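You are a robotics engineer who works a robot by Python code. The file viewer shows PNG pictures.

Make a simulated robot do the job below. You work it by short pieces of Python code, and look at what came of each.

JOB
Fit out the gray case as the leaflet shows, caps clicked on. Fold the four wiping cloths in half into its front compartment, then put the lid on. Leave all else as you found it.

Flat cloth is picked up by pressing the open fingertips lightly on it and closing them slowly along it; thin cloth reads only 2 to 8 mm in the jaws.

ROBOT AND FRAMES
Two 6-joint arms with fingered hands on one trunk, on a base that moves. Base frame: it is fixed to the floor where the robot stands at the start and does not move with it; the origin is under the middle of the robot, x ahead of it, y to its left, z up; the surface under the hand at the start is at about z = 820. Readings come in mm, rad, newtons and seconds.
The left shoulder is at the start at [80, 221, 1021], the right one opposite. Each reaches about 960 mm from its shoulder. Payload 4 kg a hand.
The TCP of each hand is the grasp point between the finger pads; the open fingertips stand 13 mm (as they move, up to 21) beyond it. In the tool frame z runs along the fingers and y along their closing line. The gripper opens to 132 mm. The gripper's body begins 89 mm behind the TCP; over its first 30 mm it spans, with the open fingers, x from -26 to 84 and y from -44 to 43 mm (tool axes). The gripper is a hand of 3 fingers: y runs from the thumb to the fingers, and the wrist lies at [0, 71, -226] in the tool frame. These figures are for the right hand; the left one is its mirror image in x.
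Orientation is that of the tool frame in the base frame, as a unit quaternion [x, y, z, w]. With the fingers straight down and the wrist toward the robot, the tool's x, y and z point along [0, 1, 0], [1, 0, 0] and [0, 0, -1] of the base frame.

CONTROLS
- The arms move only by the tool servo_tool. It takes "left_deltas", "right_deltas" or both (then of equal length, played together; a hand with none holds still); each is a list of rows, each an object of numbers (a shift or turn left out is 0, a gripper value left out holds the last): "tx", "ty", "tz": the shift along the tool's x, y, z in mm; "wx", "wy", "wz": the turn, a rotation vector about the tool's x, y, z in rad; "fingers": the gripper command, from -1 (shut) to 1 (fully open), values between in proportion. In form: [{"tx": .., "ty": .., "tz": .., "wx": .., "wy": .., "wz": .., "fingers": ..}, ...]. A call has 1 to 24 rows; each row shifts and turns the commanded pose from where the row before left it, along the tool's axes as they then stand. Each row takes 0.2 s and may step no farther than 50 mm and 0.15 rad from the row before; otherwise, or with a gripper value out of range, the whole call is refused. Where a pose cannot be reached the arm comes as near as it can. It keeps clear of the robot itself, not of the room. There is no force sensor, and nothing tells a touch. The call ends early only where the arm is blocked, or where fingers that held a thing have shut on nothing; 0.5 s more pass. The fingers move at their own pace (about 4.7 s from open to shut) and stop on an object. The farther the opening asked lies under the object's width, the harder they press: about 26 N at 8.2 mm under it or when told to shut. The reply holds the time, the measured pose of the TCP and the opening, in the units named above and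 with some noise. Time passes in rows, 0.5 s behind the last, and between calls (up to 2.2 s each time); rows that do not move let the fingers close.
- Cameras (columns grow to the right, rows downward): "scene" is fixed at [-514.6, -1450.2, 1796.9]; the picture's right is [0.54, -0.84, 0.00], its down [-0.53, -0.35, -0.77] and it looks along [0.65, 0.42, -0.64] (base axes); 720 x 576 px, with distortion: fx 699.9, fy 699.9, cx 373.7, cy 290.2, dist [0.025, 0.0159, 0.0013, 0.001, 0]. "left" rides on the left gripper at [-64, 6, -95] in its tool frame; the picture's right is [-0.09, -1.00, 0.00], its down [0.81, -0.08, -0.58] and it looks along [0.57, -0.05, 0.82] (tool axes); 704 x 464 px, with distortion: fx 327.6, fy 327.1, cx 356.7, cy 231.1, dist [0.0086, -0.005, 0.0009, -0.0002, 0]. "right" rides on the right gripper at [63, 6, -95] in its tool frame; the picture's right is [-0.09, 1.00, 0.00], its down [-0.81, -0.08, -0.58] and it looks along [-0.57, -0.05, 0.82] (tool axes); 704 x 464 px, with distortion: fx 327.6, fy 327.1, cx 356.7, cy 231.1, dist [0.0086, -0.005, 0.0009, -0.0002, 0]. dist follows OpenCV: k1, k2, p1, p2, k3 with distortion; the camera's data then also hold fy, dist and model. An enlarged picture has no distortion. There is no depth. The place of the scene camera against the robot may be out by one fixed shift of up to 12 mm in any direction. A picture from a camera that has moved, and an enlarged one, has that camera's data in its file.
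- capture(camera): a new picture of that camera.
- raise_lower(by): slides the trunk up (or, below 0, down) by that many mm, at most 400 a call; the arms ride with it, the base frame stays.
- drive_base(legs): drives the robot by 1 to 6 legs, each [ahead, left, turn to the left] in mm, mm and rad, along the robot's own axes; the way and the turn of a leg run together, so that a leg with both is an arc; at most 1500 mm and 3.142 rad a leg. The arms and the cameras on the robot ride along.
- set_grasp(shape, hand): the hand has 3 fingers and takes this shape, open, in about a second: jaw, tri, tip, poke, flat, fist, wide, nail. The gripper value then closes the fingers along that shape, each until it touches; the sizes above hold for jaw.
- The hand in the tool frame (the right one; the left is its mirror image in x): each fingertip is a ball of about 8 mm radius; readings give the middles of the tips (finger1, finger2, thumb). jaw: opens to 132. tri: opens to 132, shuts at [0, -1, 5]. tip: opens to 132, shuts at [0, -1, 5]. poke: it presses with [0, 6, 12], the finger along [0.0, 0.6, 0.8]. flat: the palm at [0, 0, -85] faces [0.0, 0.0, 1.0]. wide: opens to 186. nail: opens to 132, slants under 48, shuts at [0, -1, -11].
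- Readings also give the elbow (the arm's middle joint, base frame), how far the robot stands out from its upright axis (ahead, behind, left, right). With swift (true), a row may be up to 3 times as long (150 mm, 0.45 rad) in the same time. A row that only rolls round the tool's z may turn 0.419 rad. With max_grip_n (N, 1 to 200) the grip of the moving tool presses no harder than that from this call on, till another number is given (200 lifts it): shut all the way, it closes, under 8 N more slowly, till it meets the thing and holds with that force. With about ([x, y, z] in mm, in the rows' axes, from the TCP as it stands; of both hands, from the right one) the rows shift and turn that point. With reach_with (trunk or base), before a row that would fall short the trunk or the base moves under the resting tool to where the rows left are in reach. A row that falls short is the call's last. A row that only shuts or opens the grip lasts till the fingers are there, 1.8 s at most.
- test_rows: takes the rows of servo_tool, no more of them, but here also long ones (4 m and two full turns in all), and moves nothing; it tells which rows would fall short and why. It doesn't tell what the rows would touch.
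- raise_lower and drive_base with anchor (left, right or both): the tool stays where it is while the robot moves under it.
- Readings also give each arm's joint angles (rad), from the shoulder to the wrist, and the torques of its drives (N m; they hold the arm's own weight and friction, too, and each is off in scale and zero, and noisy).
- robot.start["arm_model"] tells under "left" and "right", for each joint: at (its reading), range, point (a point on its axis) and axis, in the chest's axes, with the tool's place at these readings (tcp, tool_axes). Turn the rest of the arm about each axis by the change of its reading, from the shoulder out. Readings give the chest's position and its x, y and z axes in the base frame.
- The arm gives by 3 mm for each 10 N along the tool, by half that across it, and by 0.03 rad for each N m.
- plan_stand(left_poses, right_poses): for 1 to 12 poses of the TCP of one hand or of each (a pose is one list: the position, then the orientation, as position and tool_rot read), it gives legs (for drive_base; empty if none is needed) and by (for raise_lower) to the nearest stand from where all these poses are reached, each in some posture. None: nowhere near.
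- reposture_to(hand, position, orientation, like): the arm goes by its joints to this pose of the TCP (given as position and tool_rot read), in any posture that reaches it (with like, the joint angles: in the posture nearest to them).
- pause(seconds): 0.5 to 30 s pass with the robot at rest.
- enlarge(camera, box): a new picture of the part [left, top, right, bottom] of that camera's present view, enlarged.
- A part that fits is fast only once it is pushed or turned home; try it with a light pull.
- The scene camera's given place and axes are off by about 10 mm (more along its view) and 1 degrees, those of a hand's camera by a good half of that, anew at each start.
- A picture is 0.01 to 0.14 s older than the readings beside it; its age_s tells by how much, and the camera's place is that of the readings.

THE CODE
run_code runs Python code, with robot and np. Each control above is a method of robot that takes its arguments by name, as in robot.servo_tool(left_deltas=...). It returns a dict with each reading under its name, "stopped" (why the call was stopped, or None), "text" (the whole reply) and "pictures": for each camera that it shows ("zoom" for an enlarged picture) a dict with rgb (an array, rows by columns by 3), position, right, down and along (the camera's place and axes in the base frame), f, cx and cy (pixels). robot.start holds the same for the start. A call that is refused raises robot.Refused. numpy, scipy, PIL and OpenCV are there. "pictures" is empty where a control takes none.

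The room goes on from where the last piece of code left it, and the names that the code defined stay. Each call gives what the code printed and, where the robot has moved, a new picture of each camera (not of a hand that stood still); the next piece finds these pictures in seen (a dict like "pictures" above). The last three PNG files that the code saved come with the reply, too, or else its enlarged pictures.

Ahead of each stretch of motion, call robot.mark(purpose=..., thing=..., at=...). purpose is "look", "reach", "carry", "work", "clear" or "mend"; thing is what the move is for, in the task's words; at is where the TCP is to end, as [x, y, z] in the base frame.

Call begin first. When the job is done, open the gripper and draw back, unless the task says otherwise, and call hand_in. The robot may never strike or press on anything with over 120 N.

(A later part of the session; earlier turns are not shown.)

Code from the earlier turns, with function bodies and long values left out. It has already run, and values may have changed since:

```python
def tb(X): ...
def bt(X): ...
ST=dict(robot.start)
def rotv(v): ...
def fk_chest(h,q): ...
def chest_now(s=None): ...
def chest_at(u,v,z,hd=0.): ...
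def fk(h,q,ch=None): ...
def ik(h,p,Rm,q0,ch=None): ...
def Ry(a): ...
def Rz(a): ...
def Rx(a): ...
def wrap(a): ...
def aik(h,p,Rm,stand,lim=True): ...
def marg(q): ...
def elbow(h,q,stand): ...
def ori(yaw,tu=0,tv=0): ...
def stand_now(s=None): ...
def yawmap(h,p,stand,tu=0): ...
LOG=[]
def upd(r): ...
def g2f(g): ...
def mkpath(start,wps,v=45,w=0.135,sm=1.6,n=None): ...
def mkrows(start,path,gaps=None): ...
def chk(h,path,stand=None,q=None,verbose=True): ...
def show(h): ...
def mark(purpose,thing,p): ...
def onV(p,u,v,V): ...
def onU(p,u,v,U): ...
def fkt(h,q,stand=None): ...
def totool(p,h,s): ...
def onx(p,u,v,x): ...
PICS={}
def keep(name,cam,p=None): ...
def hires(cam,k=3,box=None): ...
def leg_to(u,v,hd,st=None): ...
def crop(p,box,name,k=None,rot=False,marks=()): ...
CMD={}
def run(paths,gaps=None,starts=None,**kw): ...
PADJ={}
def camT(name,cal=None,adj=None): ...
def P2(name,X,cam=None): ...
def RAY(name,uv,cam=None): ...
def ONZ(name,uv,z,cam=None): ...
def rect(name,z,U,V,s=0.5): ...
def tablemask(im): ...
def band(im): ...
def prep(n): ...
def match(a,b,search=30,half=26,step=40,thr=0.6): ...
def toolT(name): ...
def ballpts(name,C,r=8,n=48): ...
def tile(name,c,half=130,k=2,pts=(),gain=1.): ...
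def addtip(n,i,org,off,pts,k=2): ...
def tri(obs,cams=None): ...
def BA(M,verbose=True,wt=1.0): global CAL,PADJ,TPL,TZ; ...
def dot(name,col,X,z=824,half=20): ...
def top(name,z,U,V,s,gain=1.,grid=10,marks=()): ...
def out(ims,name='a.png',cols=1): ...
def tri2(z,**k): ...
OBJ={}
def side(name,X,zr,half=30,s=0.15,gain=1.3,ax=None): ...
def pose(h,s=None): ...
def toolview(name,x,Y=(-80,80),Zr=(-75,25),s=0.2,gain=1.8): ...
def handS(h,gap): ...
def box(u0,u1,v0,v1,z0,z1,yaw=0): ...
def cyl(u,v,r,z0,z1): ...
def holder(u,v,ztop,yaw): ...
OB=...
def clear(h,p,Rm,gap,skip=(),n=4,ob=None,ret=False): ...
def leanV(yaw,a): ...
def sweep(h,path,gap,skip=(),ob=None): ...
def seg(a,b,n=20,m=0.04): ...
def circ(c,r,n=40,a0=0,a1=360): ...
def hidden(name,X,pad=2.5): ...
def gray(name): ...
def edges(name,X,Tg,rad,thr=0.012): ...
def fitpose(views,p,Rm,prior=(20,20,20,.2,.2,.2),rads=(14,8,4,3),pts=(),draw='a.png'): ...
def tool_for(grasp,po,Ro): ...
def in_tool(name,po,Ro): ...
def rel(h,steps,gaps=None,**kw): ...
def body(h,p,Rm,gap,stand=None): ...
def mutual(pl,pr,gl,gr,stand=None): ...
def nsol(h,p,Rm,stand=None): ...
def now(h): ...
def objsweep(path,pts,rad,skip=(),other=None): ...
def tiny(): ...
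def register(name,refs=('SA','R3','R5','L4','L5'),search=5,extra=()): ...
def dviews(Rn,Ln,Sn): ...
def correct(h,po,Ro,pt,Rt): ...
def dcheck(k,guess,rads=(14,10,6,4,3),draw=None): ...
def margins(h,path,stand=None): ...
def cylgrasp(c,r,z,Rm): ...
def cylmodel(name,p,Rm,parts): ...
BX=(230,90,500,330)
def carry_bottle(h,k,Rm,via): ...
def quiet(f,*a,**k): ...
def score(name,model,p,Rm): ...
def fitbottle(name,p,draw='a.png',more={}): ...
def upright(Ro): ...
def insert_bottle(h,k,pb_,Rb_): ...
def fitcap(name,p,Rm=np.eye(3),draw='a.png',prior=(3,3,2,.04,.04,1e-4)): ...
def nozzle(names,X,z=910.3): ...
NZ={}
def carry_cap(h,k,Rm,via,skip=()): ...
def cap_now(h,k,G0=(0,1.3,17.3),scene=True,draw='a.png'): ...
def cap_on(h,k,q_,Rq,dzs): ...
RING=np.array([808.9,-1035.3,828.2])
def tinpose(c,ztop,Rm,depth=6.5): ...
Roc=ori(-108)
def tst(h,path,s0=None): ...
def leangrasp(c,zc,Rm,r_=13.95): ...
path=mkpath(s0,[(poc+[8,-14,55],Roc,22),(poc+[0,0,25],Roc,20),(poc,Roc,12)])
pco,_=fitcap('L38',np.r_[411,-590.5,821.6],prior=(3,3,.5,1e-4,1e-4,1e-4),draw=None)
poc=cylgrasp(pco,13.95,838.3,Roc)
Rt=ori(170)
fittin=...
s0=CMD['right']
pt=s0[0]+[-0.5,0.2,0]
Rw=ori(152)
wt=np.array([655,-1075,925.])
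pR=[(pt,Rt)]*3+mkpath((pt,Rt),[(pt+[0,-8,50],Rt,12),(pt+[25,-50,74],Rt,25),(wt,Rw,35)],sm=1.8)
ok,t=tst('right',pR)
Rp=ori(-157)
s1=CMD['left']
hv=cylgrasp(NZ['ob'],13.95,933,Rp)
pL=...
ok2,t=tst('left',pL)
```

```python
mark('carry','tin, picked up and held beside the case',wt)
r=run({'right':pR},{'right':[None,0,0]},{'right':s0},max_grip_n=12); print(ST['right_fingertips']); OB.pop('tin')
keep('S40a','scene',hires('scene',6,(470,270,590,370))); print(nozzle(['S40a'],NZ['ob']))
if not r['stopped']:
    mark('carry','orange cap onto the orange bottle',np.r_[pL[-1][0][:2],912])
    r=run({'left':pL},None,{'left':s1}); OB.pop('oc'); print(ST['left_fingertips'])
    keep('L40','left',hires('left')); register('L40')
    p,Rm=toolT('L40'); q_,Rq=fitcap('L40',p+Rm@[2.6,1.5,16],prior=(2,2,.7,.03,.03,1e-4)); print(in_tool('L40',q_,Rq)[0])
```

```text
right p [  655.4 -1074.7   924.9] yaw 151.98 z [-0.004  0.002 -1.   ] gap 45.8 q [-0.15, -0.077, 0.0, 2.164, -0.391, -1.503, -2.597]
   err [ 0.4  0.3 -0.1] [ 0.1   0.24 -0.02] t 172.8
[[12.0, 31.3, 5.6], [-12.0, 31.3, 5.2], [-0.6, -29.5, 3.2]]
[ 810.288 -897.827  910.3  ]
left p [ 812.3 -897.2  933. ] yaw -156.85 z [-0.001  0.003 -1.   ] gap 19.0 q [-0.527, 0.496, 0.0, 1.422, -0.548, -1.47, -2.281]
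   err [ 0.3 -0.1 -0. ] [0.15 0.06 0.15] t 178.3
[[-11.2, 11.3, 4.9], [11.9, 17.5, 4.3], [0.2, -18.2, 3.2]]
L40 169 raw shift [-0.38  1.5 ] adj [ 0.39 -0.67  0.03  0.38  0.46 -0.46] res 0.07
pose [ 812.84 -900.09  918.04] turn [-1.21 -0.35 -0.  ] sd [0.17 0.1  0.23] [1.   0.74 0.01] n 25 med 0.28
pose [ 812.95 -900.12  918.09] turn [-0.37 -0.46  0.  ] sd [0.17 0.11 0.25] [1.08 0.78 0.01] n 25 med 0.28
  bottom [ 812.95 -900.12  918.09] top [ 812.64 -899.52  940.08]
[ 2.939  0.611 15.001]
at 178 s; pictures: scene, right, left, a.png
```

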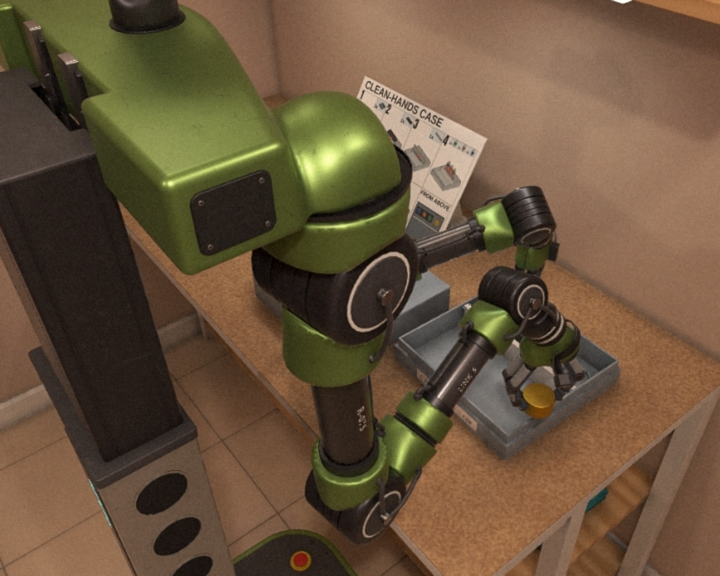

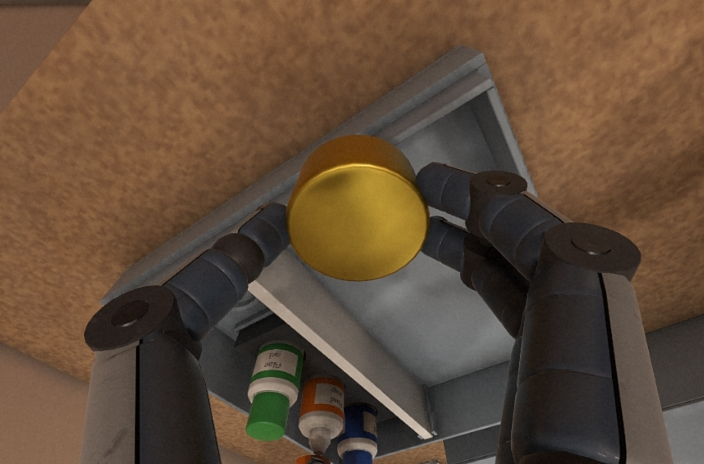

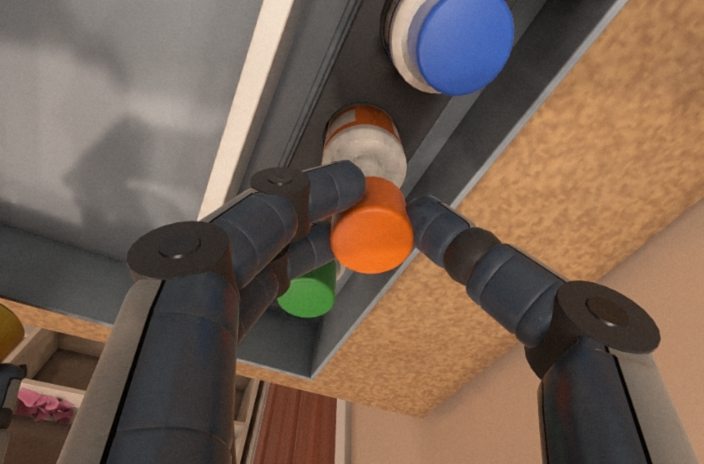

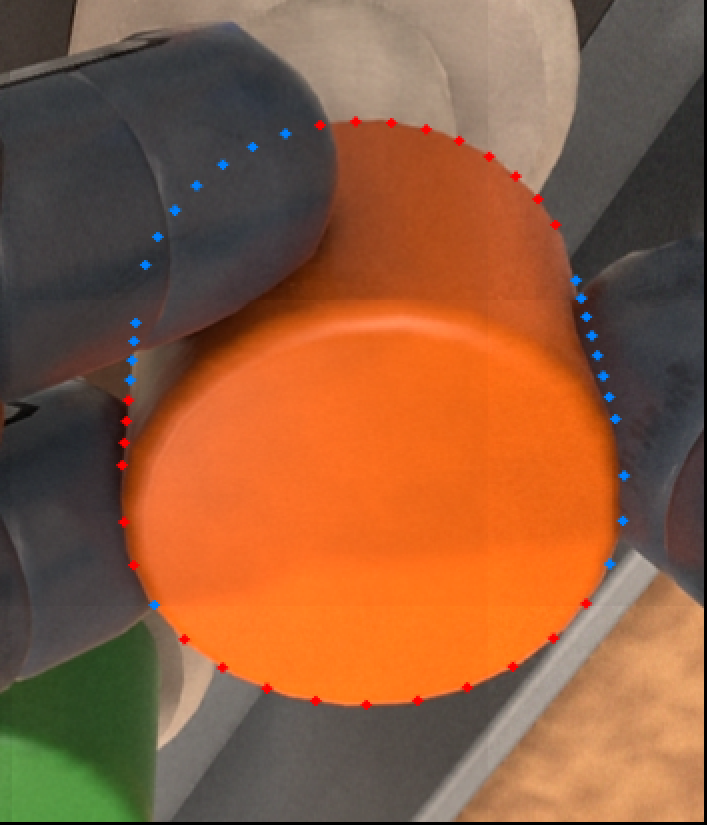

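```python
keep('R40','right',hires('right',4,(230,340,406,464)))
tg=cap_on('left','ob',np.array([812.85,-900.0,918.05]),np.eye(3),(0,-2,-4,-6,-6.5,-6.5,-3,1,4,5.5))
keep('L41','left',hires('left',3,BX)); keep('R41','right',hires('right',4,(230,340,406,464)))
out([tile('L41',P2('L41',toolT('L41')[0]),300,.8,gain=1.4)]+[tile(n,P2(n,np.r_[NZ['ob'][:2],885]),160,1.5,gain=1.5) for n in ('R40','R41')],'a.png',3)
```

```text
left p [ 808.9 -894.6  914.9] yaw -156.85 z [-0.     0.004 -1.   ] gap 19.2 q [-0.527, 0.473, 0.0, 1.405, -0.55, -1.435, -2.26]
   err [-0.5  0.4  0.2] [0.26 0.01 0.15] t 181.8
[0.07, 21.82, 0.18, 9.53, -0.37, 0.17, -0.25] [-0.14, 19.78, -0.47, 9.4, -0.44, 0.13, -0.28] [[-11.5, 12.4, 5.4], [11.9, 17.5, 4.3], [0.2, -18.2, 3.2]]
at 182 s; pictures: scene, left, a.png
```

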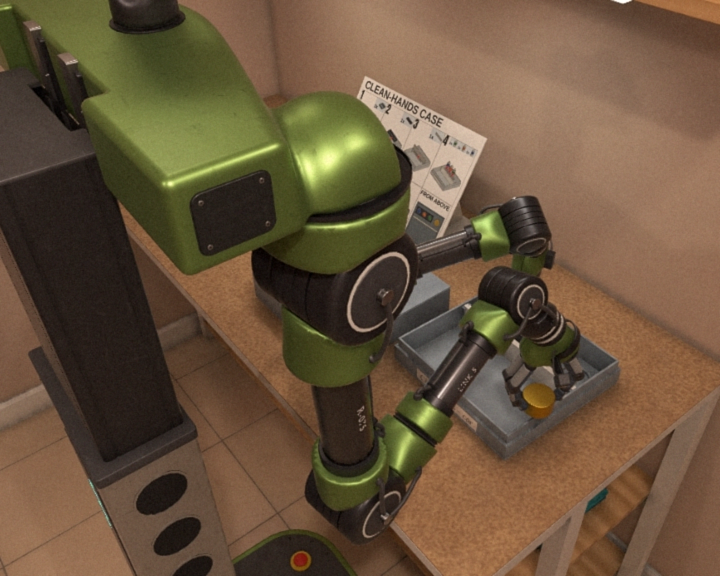

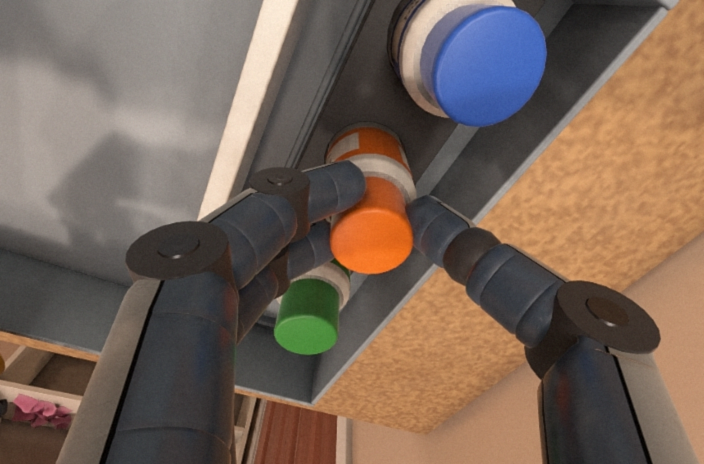

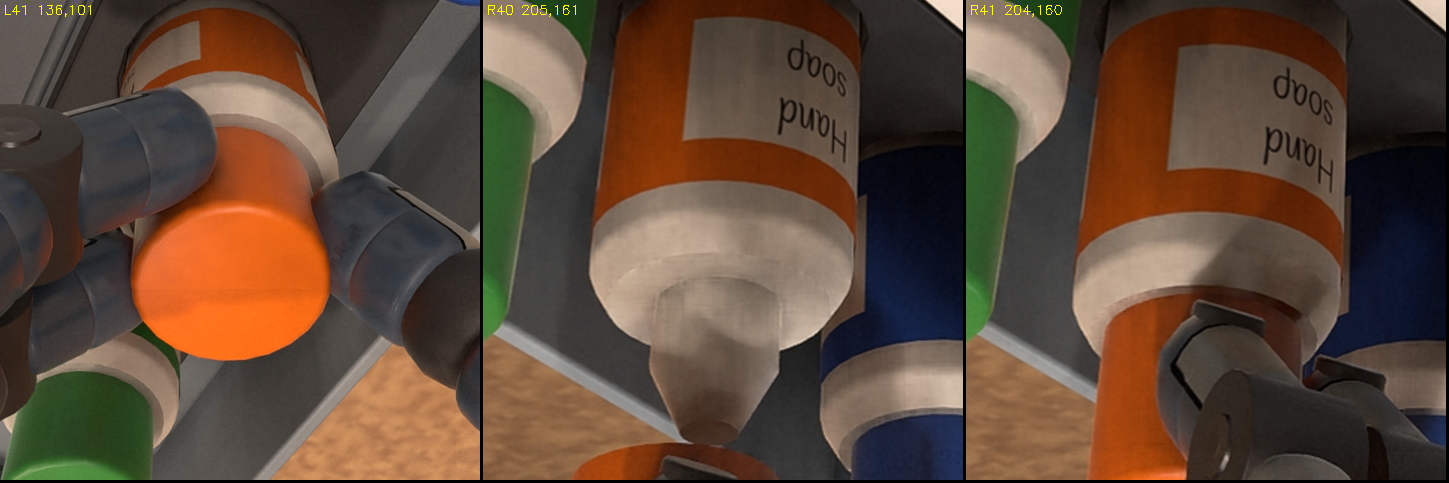

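```python
OB['obn']=cyl(*NZ['ob'][:2],14,894,917)
out([top(n,822,(340,980),(-230,400),0.8,1.2,20) for n in ('SK','R2')],'a.png',2)
```

```text
at 182 s; pictures: a.png
```

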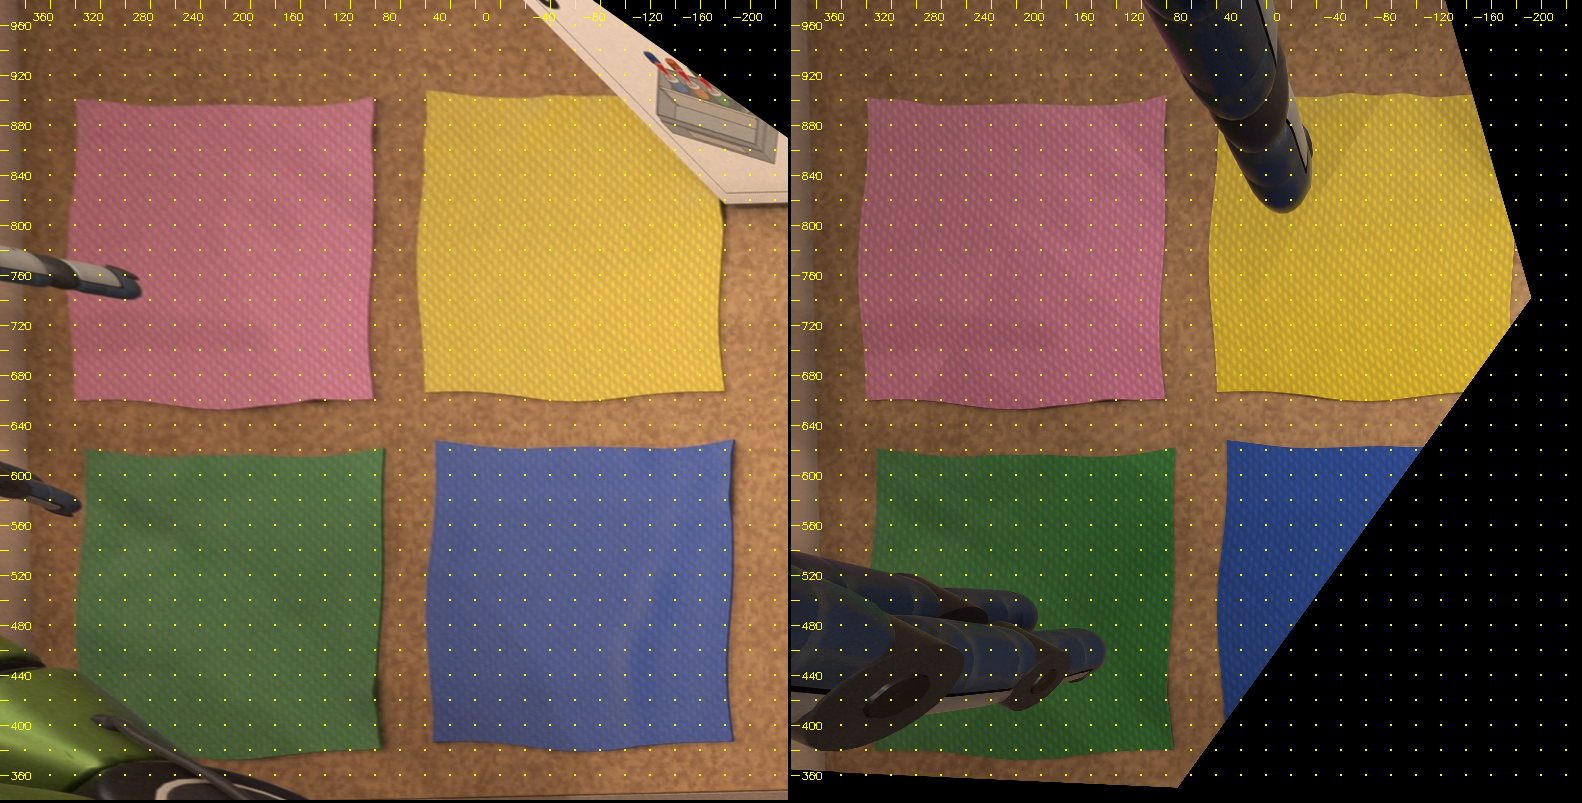

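```python
a=(CMD['left'][0]+[0,0,-5.2],CMD['left'][1])
pL=[(a[0]+[0,0,2],a[1]),a,a]+mkpath(a,[(a[0]+[0,0,30],a[1],14),((600,-765,985),ori(-176),40)],sm=1.6)
gL=[None,None,36]+[36]*(len(pL)-3)
ok,t=tst('left',pL); print(t,margins('left',pL)); sweep('left',pL[3:],36); mutual(pL,[CMD['right']],36,46)
Rr_=ori(138); hv=cylgrasp(RING,25.75,890,Rr_)
pR=mkpath(CMD['right'],[(hv+[0,0,34],Rr_,30),(hv,Rr_,12)],sm=1.8)
ok2,t=tst('right',pR); print(t,margins('right',pR)); sweep('right',pR,46); mutual([pL[-1]],pR,36,46)
TP=np.array([[a_,b_+1.3,20.] for a_,b_ in ((19,0),(-19,0),(0,19),(0,-19),(13.5,13.5),(-13.5,13.5),(13.5,-13.5),(-13.5,-13.5))]); objsweep(pR,TP,7)
if ok and ok2:
    mark('clear','orange cap',pL[-1][0])
    r=run({'left':pL},{'left':gL},{'left':CMD['left']})
    mark('carry','tin into its ring',np.r_[hv[:2],855])
    r=run({'right':pR},None,{'right':CMD['right']}); print(ST['right_fingertips'])
    keep('R42','right',hires('right')); register('R42'); keep('S42','scene',hires('scene',6,(520,300,640,400)))
    p,Rm=toolT('R42'); ptn,Rtn=fittin('R42',p+Rm@[0,0.8,26]); print(in_tool('R42',ptn,Rtn)[0])
    out([top('R42',881,(740,880),(-1095,-960),0.25,1.6),top('R42',834.2,(760,860),(-1085,-985),0.2,1.6)],'b.png',2)
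else: tiny()
```

```text
every row is in reach 0.18
left clearance [(4.4, 'obn', 'th0.0', 0), (8.3, 'ob', 'f10.0', 0), (21.2, 'bbn', 'th0.0', 3), (22.7, 'gb', 'f10.0', 0), (24.7, 'gbn', 'f10.0', 0), (27.7, 'bb', 'th0.0', 0)]
mutual (70.2, 'fore', 'wrist', 5)
right hand would fall short: row 6, 7, 8 (row 6: the arm would meet the other arm; short by 23.0 mm and 0.035 rad; the last pose is in reach with the trunk moved by 50.0  0.42
right clearance [(11.2, 'wR', 'th0.0', 9), (14.2, 'div', 'f10.2', 9), (17.2, 'wB', 'th0.2', 9), (20.8, 'gb', 'f20.7', 9), (23.4, 'gbn', 'f21.5', 9), (26.8, 'sR', 'th0.0', 9)]
mutual (153.5, 'palm', 'fore', 6)
object clearance [(15.8, 'wR', 9), (19.5, 'div', 4), (21.9, 'sR', 9), (24.7, 'wB', 9), (25.4, 'holder', 9), (32.2, 'gb', 7)]
at 182 s; pictures: scene, t.png
```

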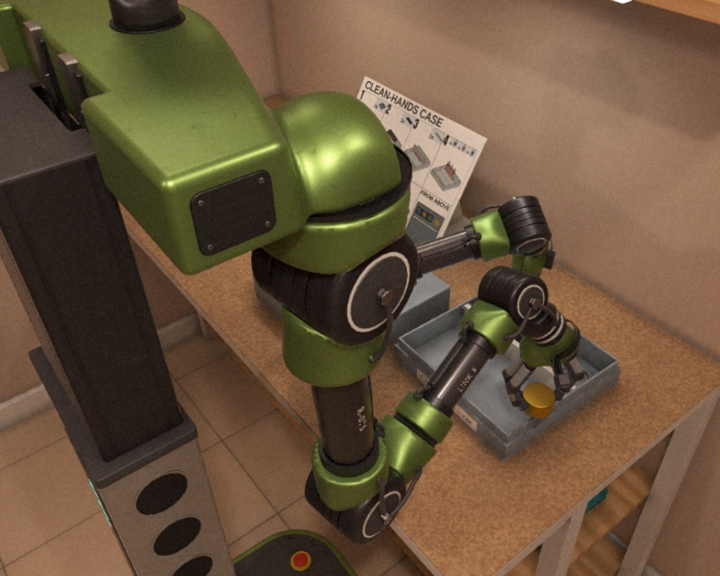

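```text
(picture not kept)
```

```python
mark('clear','orange cap',pL[-1][0])
r=run({'left':pL},{'left':gL},{'left':CMD['left']})
ok2,t=tst('right',pR); print(t)
if ok2:
    mark('carry','tin into its ring',np.r_[hv[:2],855])
    r=run({'right':pR},None,{'right':CMD['right']}); print(ST['right_fingertips'])
    keep('R42','right',hires('right')); register('R42'); keep('S42','scene',hires('scene',6,(520,300,640,400)))
    p,Rm=toolT('R42'); ptn,Rtn=fittin('R42',p+Rm@[0,0.8,26]); print(in_tool('R42',ptn,Rtn)[0])
    out([top('R42',881,(740,880),(-1095,-960),0.25,1.6),top('R42',834.2,(760,860),(-1085,-985),0.2,1.6)],'b.png',2)
else: tiny()
```

```text
left p [ 600.3 -763.8  986. ] yaw -176.17 z [ 0.001  0.002 -1.   ] gap 37.1 q [-0.436, -0.101, 0.0, 2.395, -0.319, -1.653, -2.772]
   err [0.3 1.2 1. ] [ 0.1  -0.06 -0.17] t 186.3
every row is in reach
right p [  810.7 -1035.4   889.8] yaw 138.25 z [-0.001  0.004 -1.   ] gap 45.8 q [-0.206, 0.33, 0.0, 1.55, -0.546, -1.438, -2.255]
   err [ 0.9  0.6 -0.2] [0.25 0.03 0.25] t 189.1
[[12.0, 30.3, 5.0], [-12.0, 31.3, 5.2], [0.7, -31.0, 4.0]]
R42 217 raw shift [-0.01 -0.31] adj [-0.29 -0.17 -0.23  0.05  0.53  0.72] res 0.09
pose [  810.64 -1034.71   864.51] turn [ 1.62 -0.36 -0.  ] sd [0.1  0.07 0.1 ] [0.36 0.67 0.01] n 43 med 0.48
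pose [  810.49 -1034.73   864.5 ] turn [-0.4   1.48  0.  ] sd [0.12 0.1  0.14] [0.43 0.54 0.01] n 45 med 0.32
  bottom [  810.49 -1034.73   864.5 ] top [  811.07 -1035.36   893.99]
[-0.241  0.6   25.229]
at 189 s; pictures: scene, right, left, a.png, b.png
```

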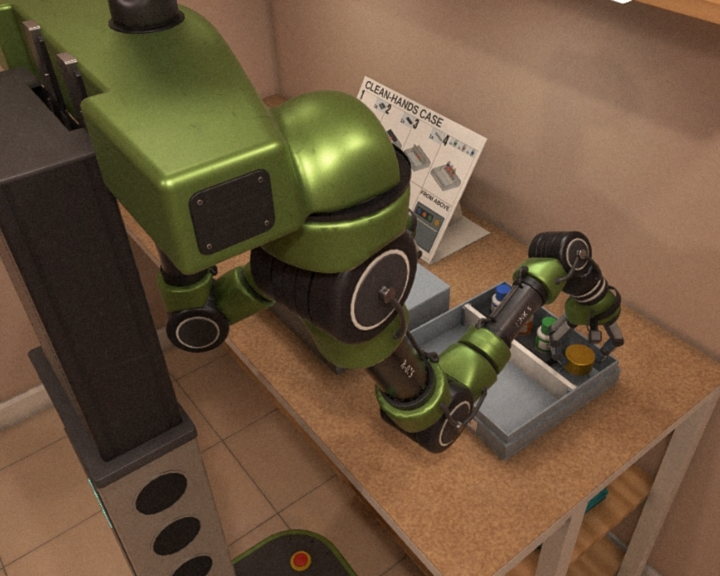

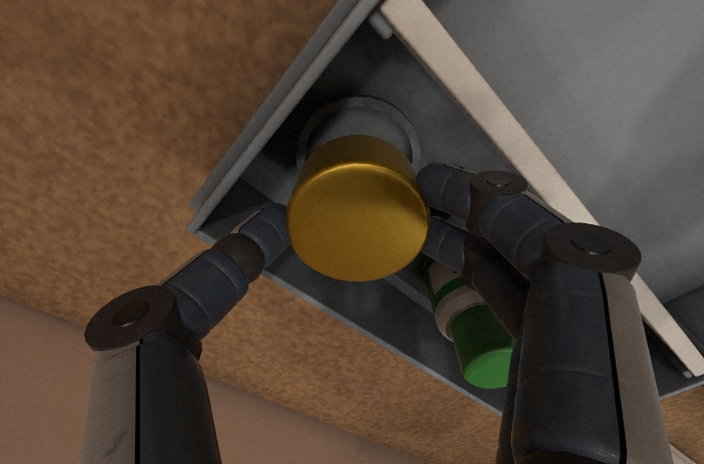

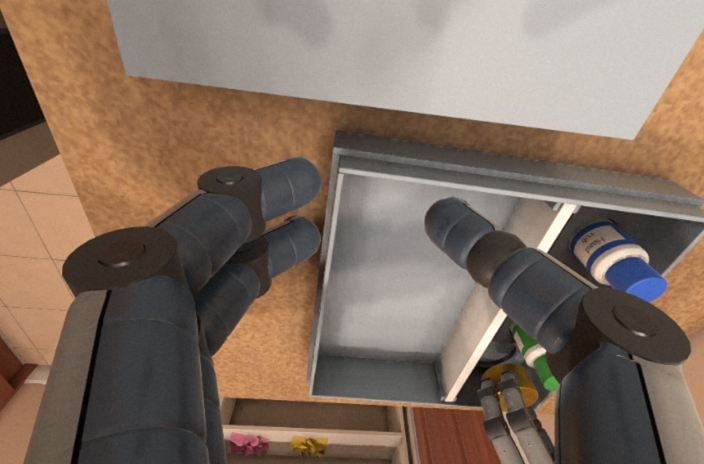

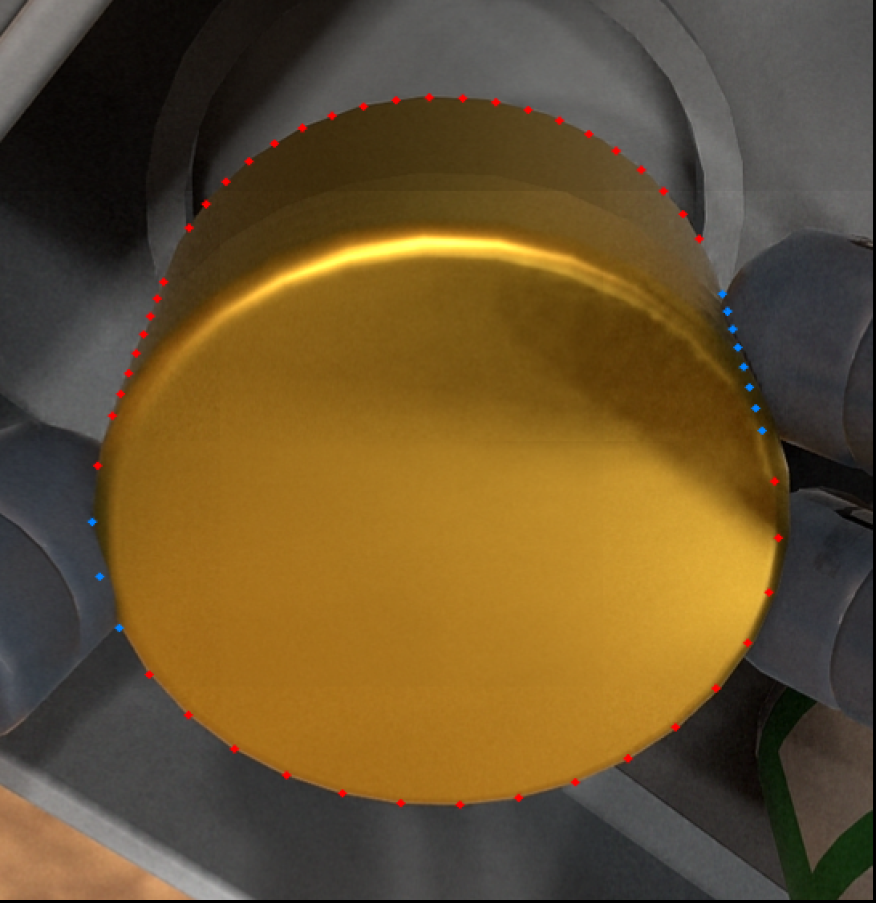

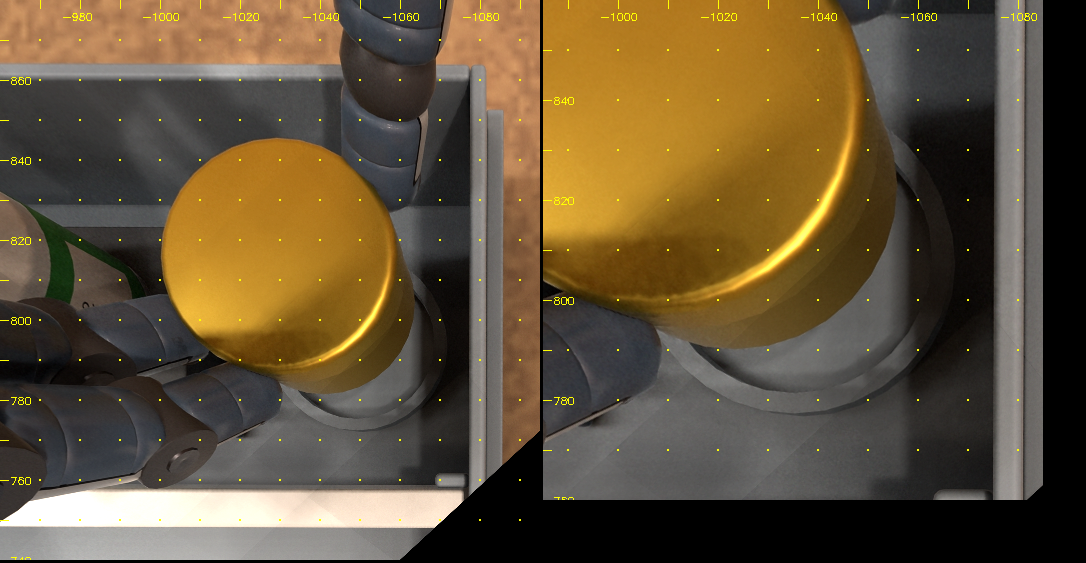

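```python
steps=[(-1.4,-0.7,dz) for dz in (-2,-7,-14,-21,-26,-30,-33,-35.5,-36.8)]
sweep('right',[(CMD['right'][0]+np.array(s)+[0.9,0.6,0],Rr_) for s in steps],46)
r=rel('right',steps); print(ST['right_joint torques'],LOG[-2]['right_joint torques'],ST['right_fingertips'])
keep('R43','right',hires('right')); PADJ['R43']=PADJ['R42']; keep('S43','scene',hires('scene',6,(520,300,640,400)))
p,Rm=toolT('R43'); ptn,Rtn=fittin('R43',p+Rm@[0,0.6,25.2],draw=None)
crop(PICS['S43']['pic'],(100,100,700,600),'a.png',1.2)
```

```text
right clearance [(-0.0, 'div', 'f11.3', 8), (0.8, 'wR', 'th1.3', 8), (6.4, 'wB', 'th1.5', 8), (6.6, 'holder', 'f20.5', 8), (10.4, 'sR', 'th0.7', 8), (12.9, 'floor', 'f10.0', 8)]
right p [  808.6 -1035.6   854.5] yaw 138.14 z [-0.001  0.004 -1.   ] gap 45.8 q [-0.206, 0.311, 0.0, 1.475, -0.555, -1.358, -2.204]
   err [0.3 1.1 1.3] [0.25 0.03 0.13] t 191.1
[-0.84, 15.83, 1.13, 7.13, -0.32, 0.35, 0.06] [-0.59, 16.86, 1.14, 7.72, -0.28, 0.27, -0.02] [[12.0, 30.3, 5.0], [-12.0, 31.3, 5.2], [0.7, -31.0, 4.0]]
pose [  808.5  -1035.09   829.02] turn [ 0.06  2.19 -0.  ] sd [0.1  0.08 0.11] [0.34 0.48 0.01] n 44 med 0.72
pose [  808.31 -1035.21   829.19] turn [-0.61  1.05  0.  ] sd [0.14 0.11 0.15] [0.51 0.82 0.01] n 44 med 0.45
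  bottom [  808.31 -1035.21   829.19] top [  809.98 -1034.92   858.65]
at 191 s; pictures: scene, right, a.png
```

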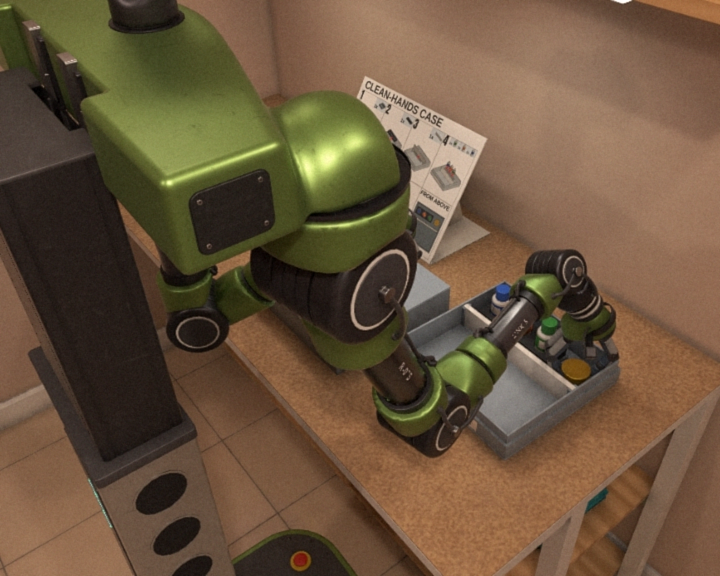

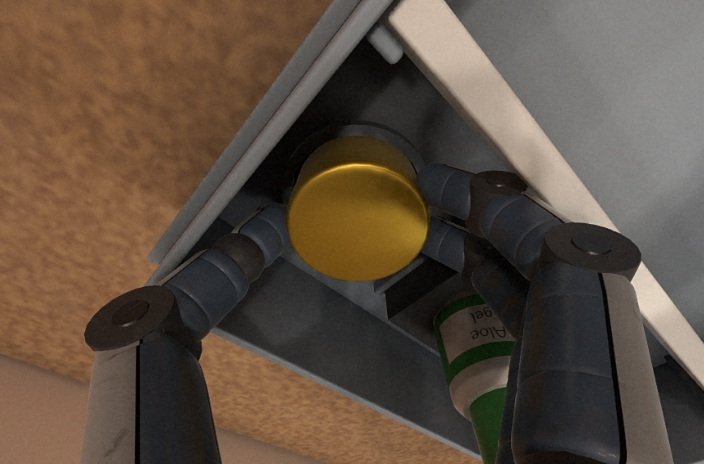

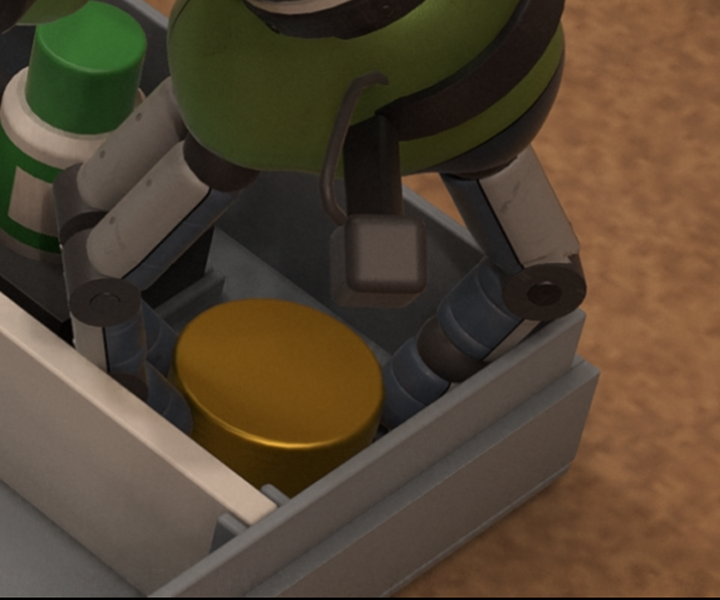

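```python
a=(CMD['right'][0]+[0,0,1.2],CMD['right'][1])
pR=[a,a]+mkpath(a,[(a[0]+[0,0,18],a[1],7),(a[0]+[0,0,70],a[1],18),((600,-955,985),ori(178),40)],sm=1.5)
gR=[None,51.5]+[51.5]*5+[36]*(len(pR)-7)
ok,t=tst('right',pR); print(t,margins('right',pR)); sweep('right',pR[2:],gR[2:]); mutual([CMD['left']],pR,36,36)
if ok:
    mark('clear','tin',pR[-1][0])
    r=run({'right':pR},{'right':gR},{'right':CMD['right']})
OB['tin']=cyl(*RING[:2],26,828,858)
keep('S44','scene',hires('scene',4,(385,270,630,460))); crop(PICS['S44']['pic'],(0,0,980,760),'a.png',1)
out([top('R2',822,(600,700),(80,350),0.2,1.3,20)],'b.png')
```

```text
every row is in reach 0.2
right clearance [(-1.5, 'div', 'f11.2', 0), (-0.0, 'wR', 'th1.3', 0), (7.0, 'holder', 'f20.3', 0), (7.1, 'wB', 'th1.3', 0), (9.4, 'sR', 'th0.5', 0), (16.4, 'floor', 'f10.0', 0)]
mutual (66.6, 'wrist', 'wrist', 14)
right p [ 600.1 -954.7  985.8] yaw 178.07 z [-0.     0.003 -1.   ] gap 35.8 q [-0.492, -0.077, 0.0, 2.368, -0.33, -1.656, -2.752]
   err [0.1 0.3 0.8] [0.16 0.02 0.07] t 195.0
at 195 s; pictures: scene, right, a.png, b.png
```

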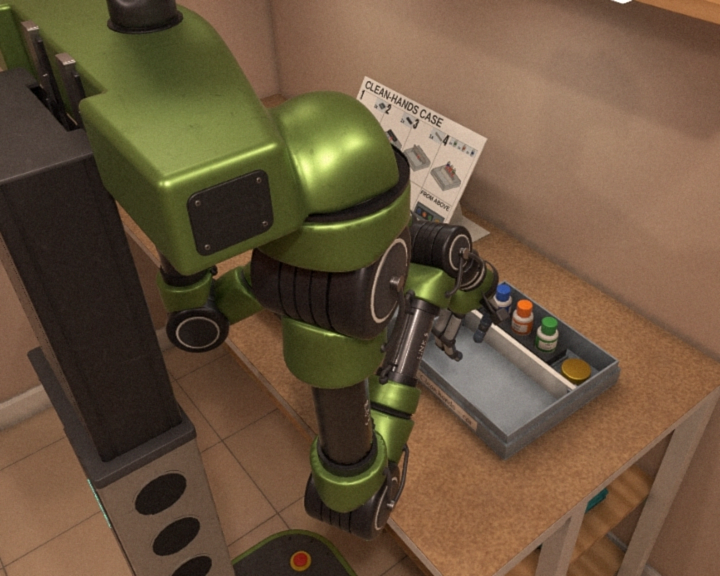

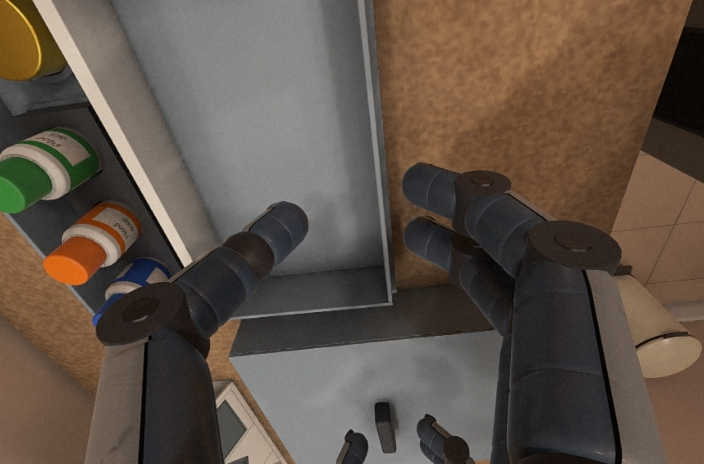

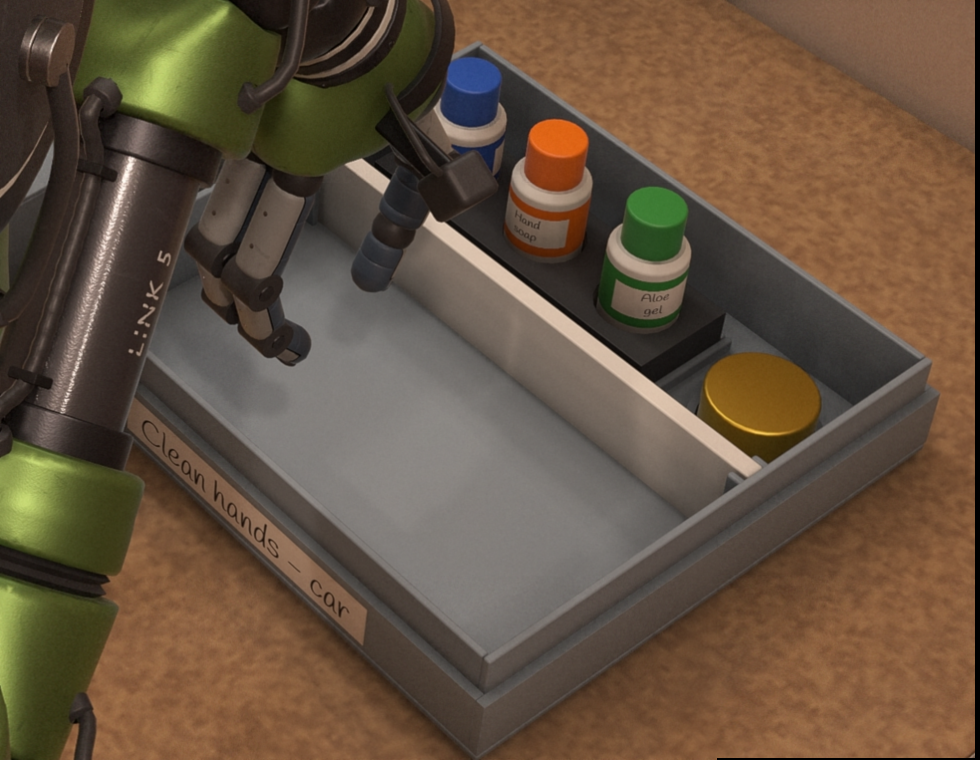

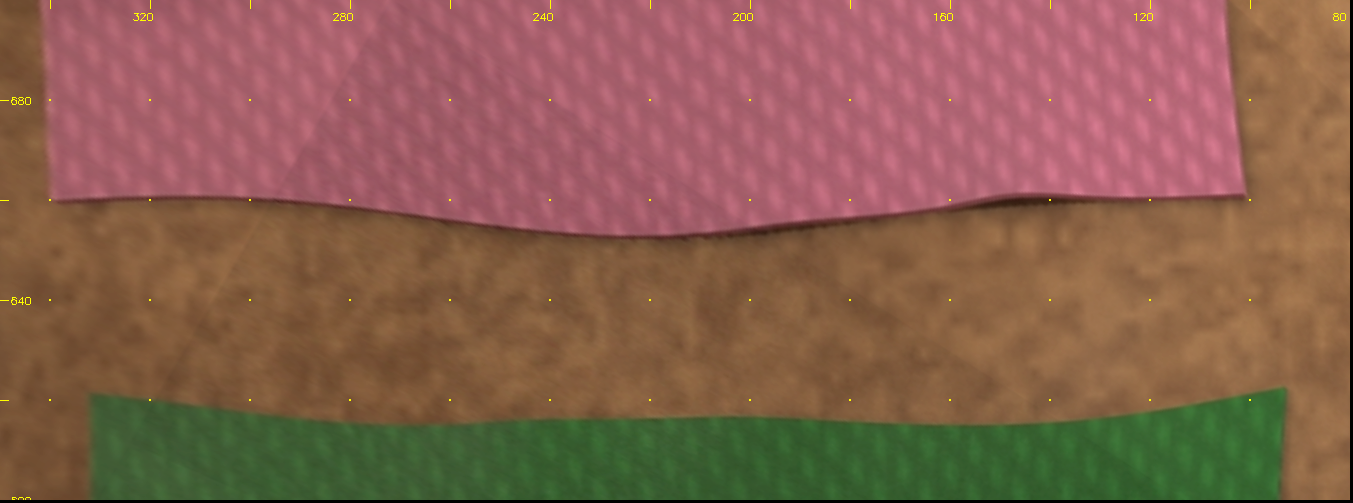

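```python
def drive(u,v,hd=0.):
    s0=stand_now(); p0={h:pose(h) for h in ('left','right')}
    r=upd(robot.drive_base(legs=[leg_to(u,v,hd)])); s1=stand_now(); print('stand',np.round(s1,3))
    for h in p0:
        p,Rm=pose(h); D=Rm@p0[h][1].T; c=CMD[h]; CMD[h]=(p+D@(c[0]-p0[h][0]),D@c[1])
    return r
mark('reach','blue cloth',(504,-67,834))
r=drive(100,-70); show('left'); show('right')
keep('L45','left',hires('left',2)); keep('R45','right',hires('right',2))
for n in ('L45','R45'): register(n,refs=('SK','R2'))
out([top(n,822,(340,680),(-230,110),0.5,1.2,20) for n in ('L45','R45')],'a.png',2)
```

```text
stand [  94.717  -69.243 1391.3      0.019]
left p [499.1  42.4 985.3] yaw -175.28 z [-0.001  0.003 -1.   ] gap 37.1 q [-0.44, -0.103, 0.0, 2.393, -0.321, -1.653, -2.768]
right p [ 502.7 -147.1  985. ] yaw 178.81 z [-0.002  0.004 -1.   ] gap 35.8 q [-0.492, -0.075, 0.0, 2.365, -0.328, -1.658, -2.749]
L45 136 raw shift [-1.41  0.89] adj [-0.66 -0.76 -0.3   0.08 -1.44 -0.22] res 0.05
R45 109 raw shift [-0.62  0.58] adj [ 0.79 -0.24 -0.49 -1.26  0.94  0.91] res 0.14
at 199 s; pictures: scene, right, left, a.png
```

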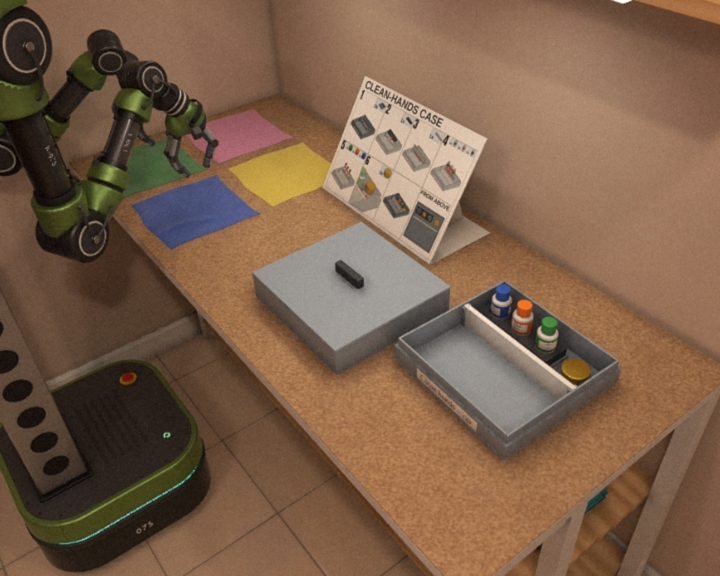

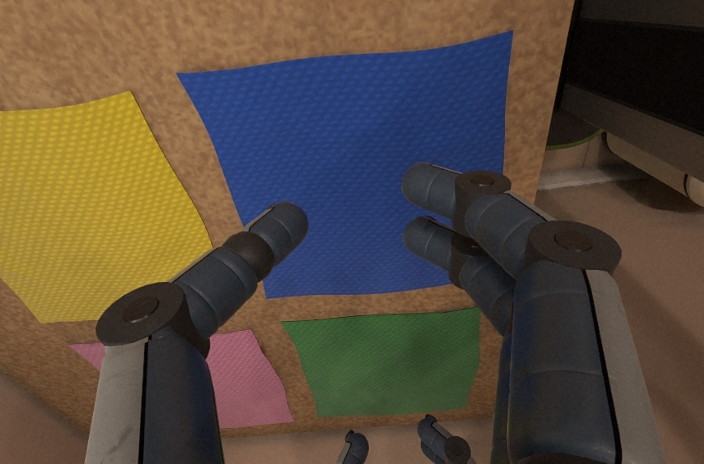

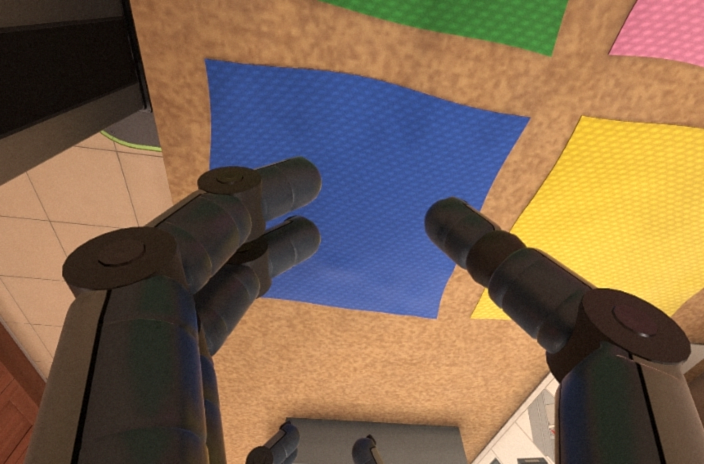

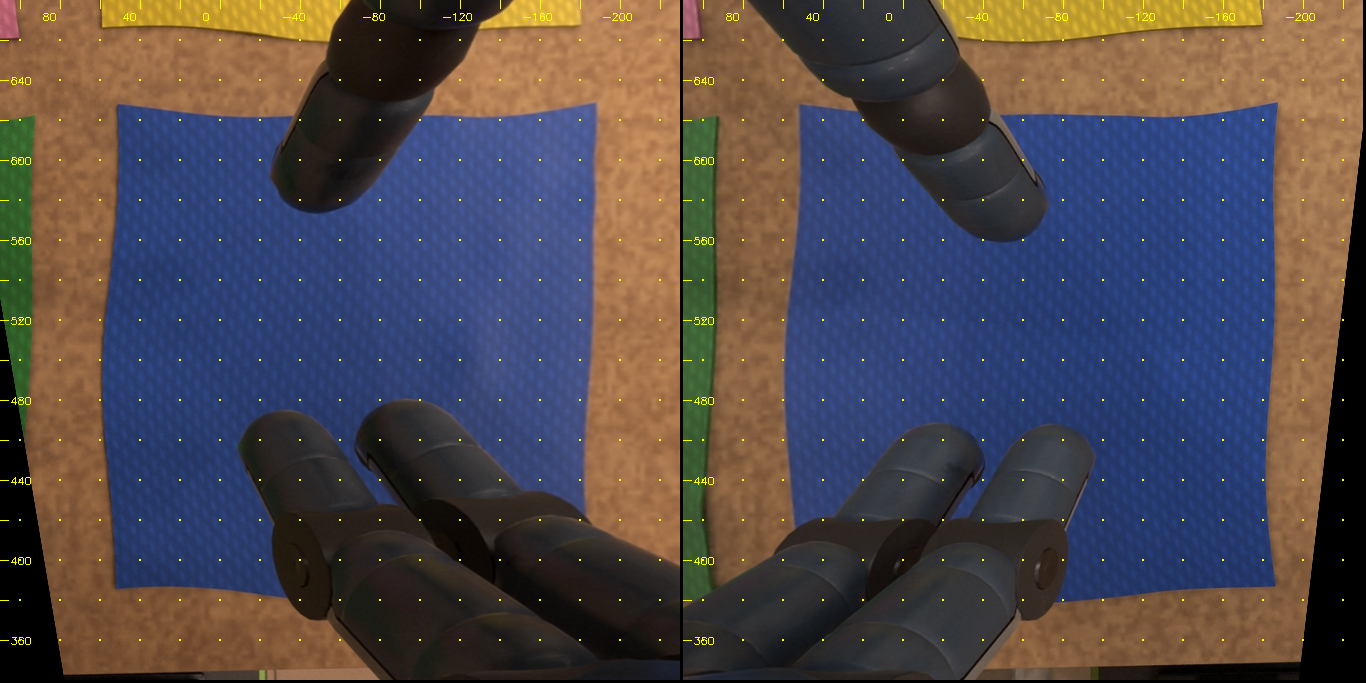

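```python
def both(wl,wr,**k):
    pl=mkpath(CMD['left'],wl,**k); pr=mkpath(CMD['right'],wr,**k); n=max(len(pl),len(pr))
    k=dict(k); k['n']=n
    return mkpath(CMD['left'],wl,**k),mkpath(CMD['right'],wr,**k)
def tst2(pl,pr):
    t=robot.test_rows(left_deltas=mkrows(CMD['left'],pl),right_deltas=mkrows(CMD['right'],pr))['text']
    ok='would fall short' not in t; print('reach ok' if ok else t[:400],margins('left',pl),margins('right',pr),len(pl)); return ok
def go2(pl,pr,gl=None,gr=None,**k):
    return run({'left':pl,'right':pr},{'left':gl,'right':gr if gr is not None else gl},{'left':CMD['left'],'right':CMD['right']},**k)
R180=ori(180)
def bias(h): return pose(h)[0]-CMD[h][0]
print(bias('left'),bias('right'))
for h in ('left','right'): CMD[h]=(pose(h)[0],CMD[h][1])
cl=np.array([505.5,27.5,834.2]); cr=np.array([505,-152.5,834.2])
pl,pr=both([(cl+[0,0,16],R180,30),(cl,R180,6)],[(cr+[0,0,16],R180,30),(cr,R180,6)])
if tst2(pl,pr):
    mark('reach','blue cloth, at both ends of its midline',cr)
    r=go2(pl,pr,max_grip_n=200); print(ST['left_fingertips'],ST['right_fingertips'],ST['left_joint torques'],ST['right_joint torques'])
tiny()
```

```text
[-0.079  0.868 -0.028] [0.14  0.293 0.804]
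reach ok 0.2 0.22 9
left p [505.6  28.5 835.2] yaw 179.89 z [ 0.    -0.003 -1.   ] gap 37.1 q [-0.456, -0.234, 0.0, 2.04, -0.298, -1.173, -2.677]
   err [0.1 1.  1. ] [-0.16 -0.03 -0.11] t 201.5
right p [ 504.7 -151.3  835.8] yaw -179.79 z [-0.     0.003 -1.   ] gap 35.9 q [-0.468, -0.234, 0.0, 2.044, -0.326, -1.187, -2.635]
   err [-0.3  1.2  1.6] [0.16 0.03 0.21] t 201.5
[[-11.5, 25.9, 4.2], [11.9, 26.8, 4.8], [-0.4, -27.5, 3.4]] [[11.8, 25.6, 4.9], [-12.4, 25.5, 4.9], [0.2, -27.3, 3.7]] [0.14, 4.57, -0.17, 8.34, -0.28, 0.34, -0.34] [-0.32, 5.92, 1.27, 5.91, 0.12, 0.58, 0.03]
at 201 s; pictures: scene, right, left, t.png
```

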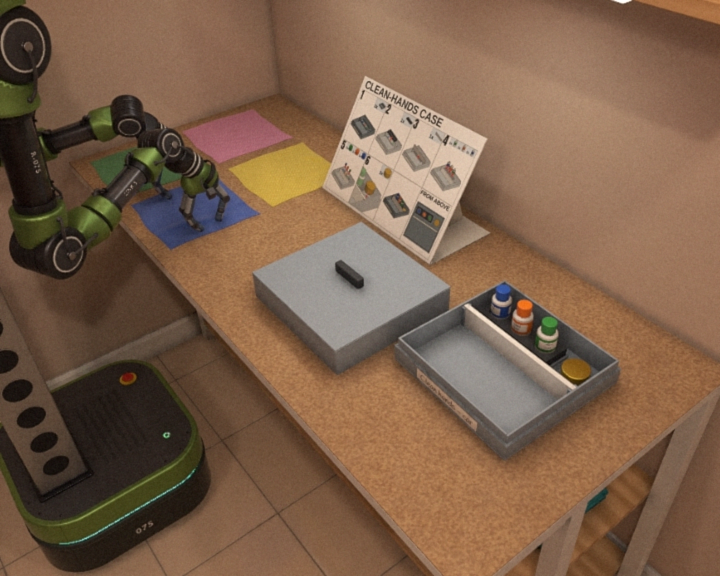

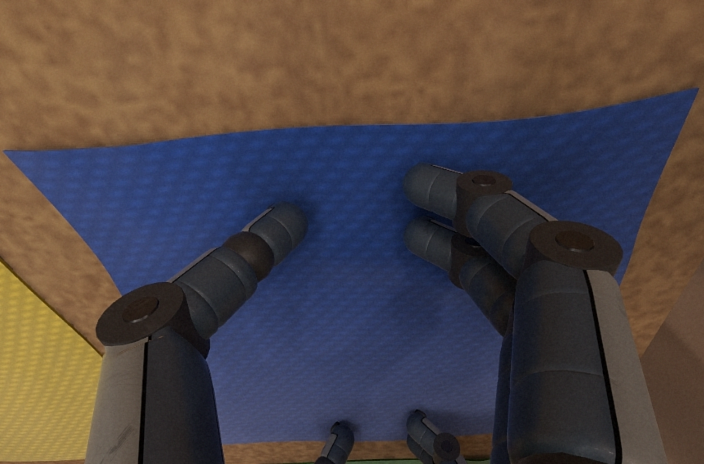

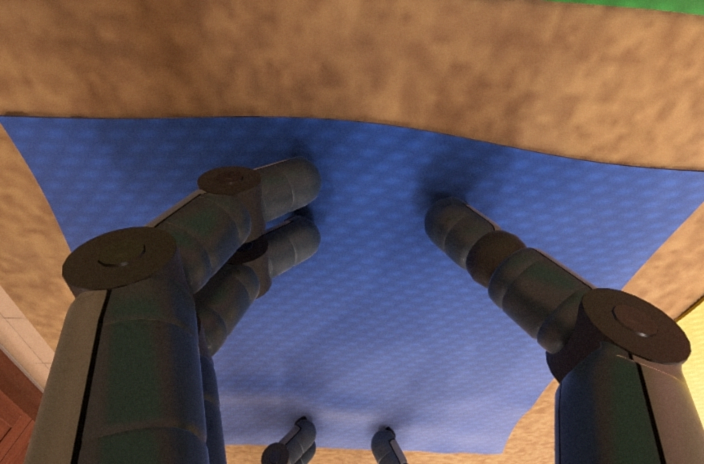

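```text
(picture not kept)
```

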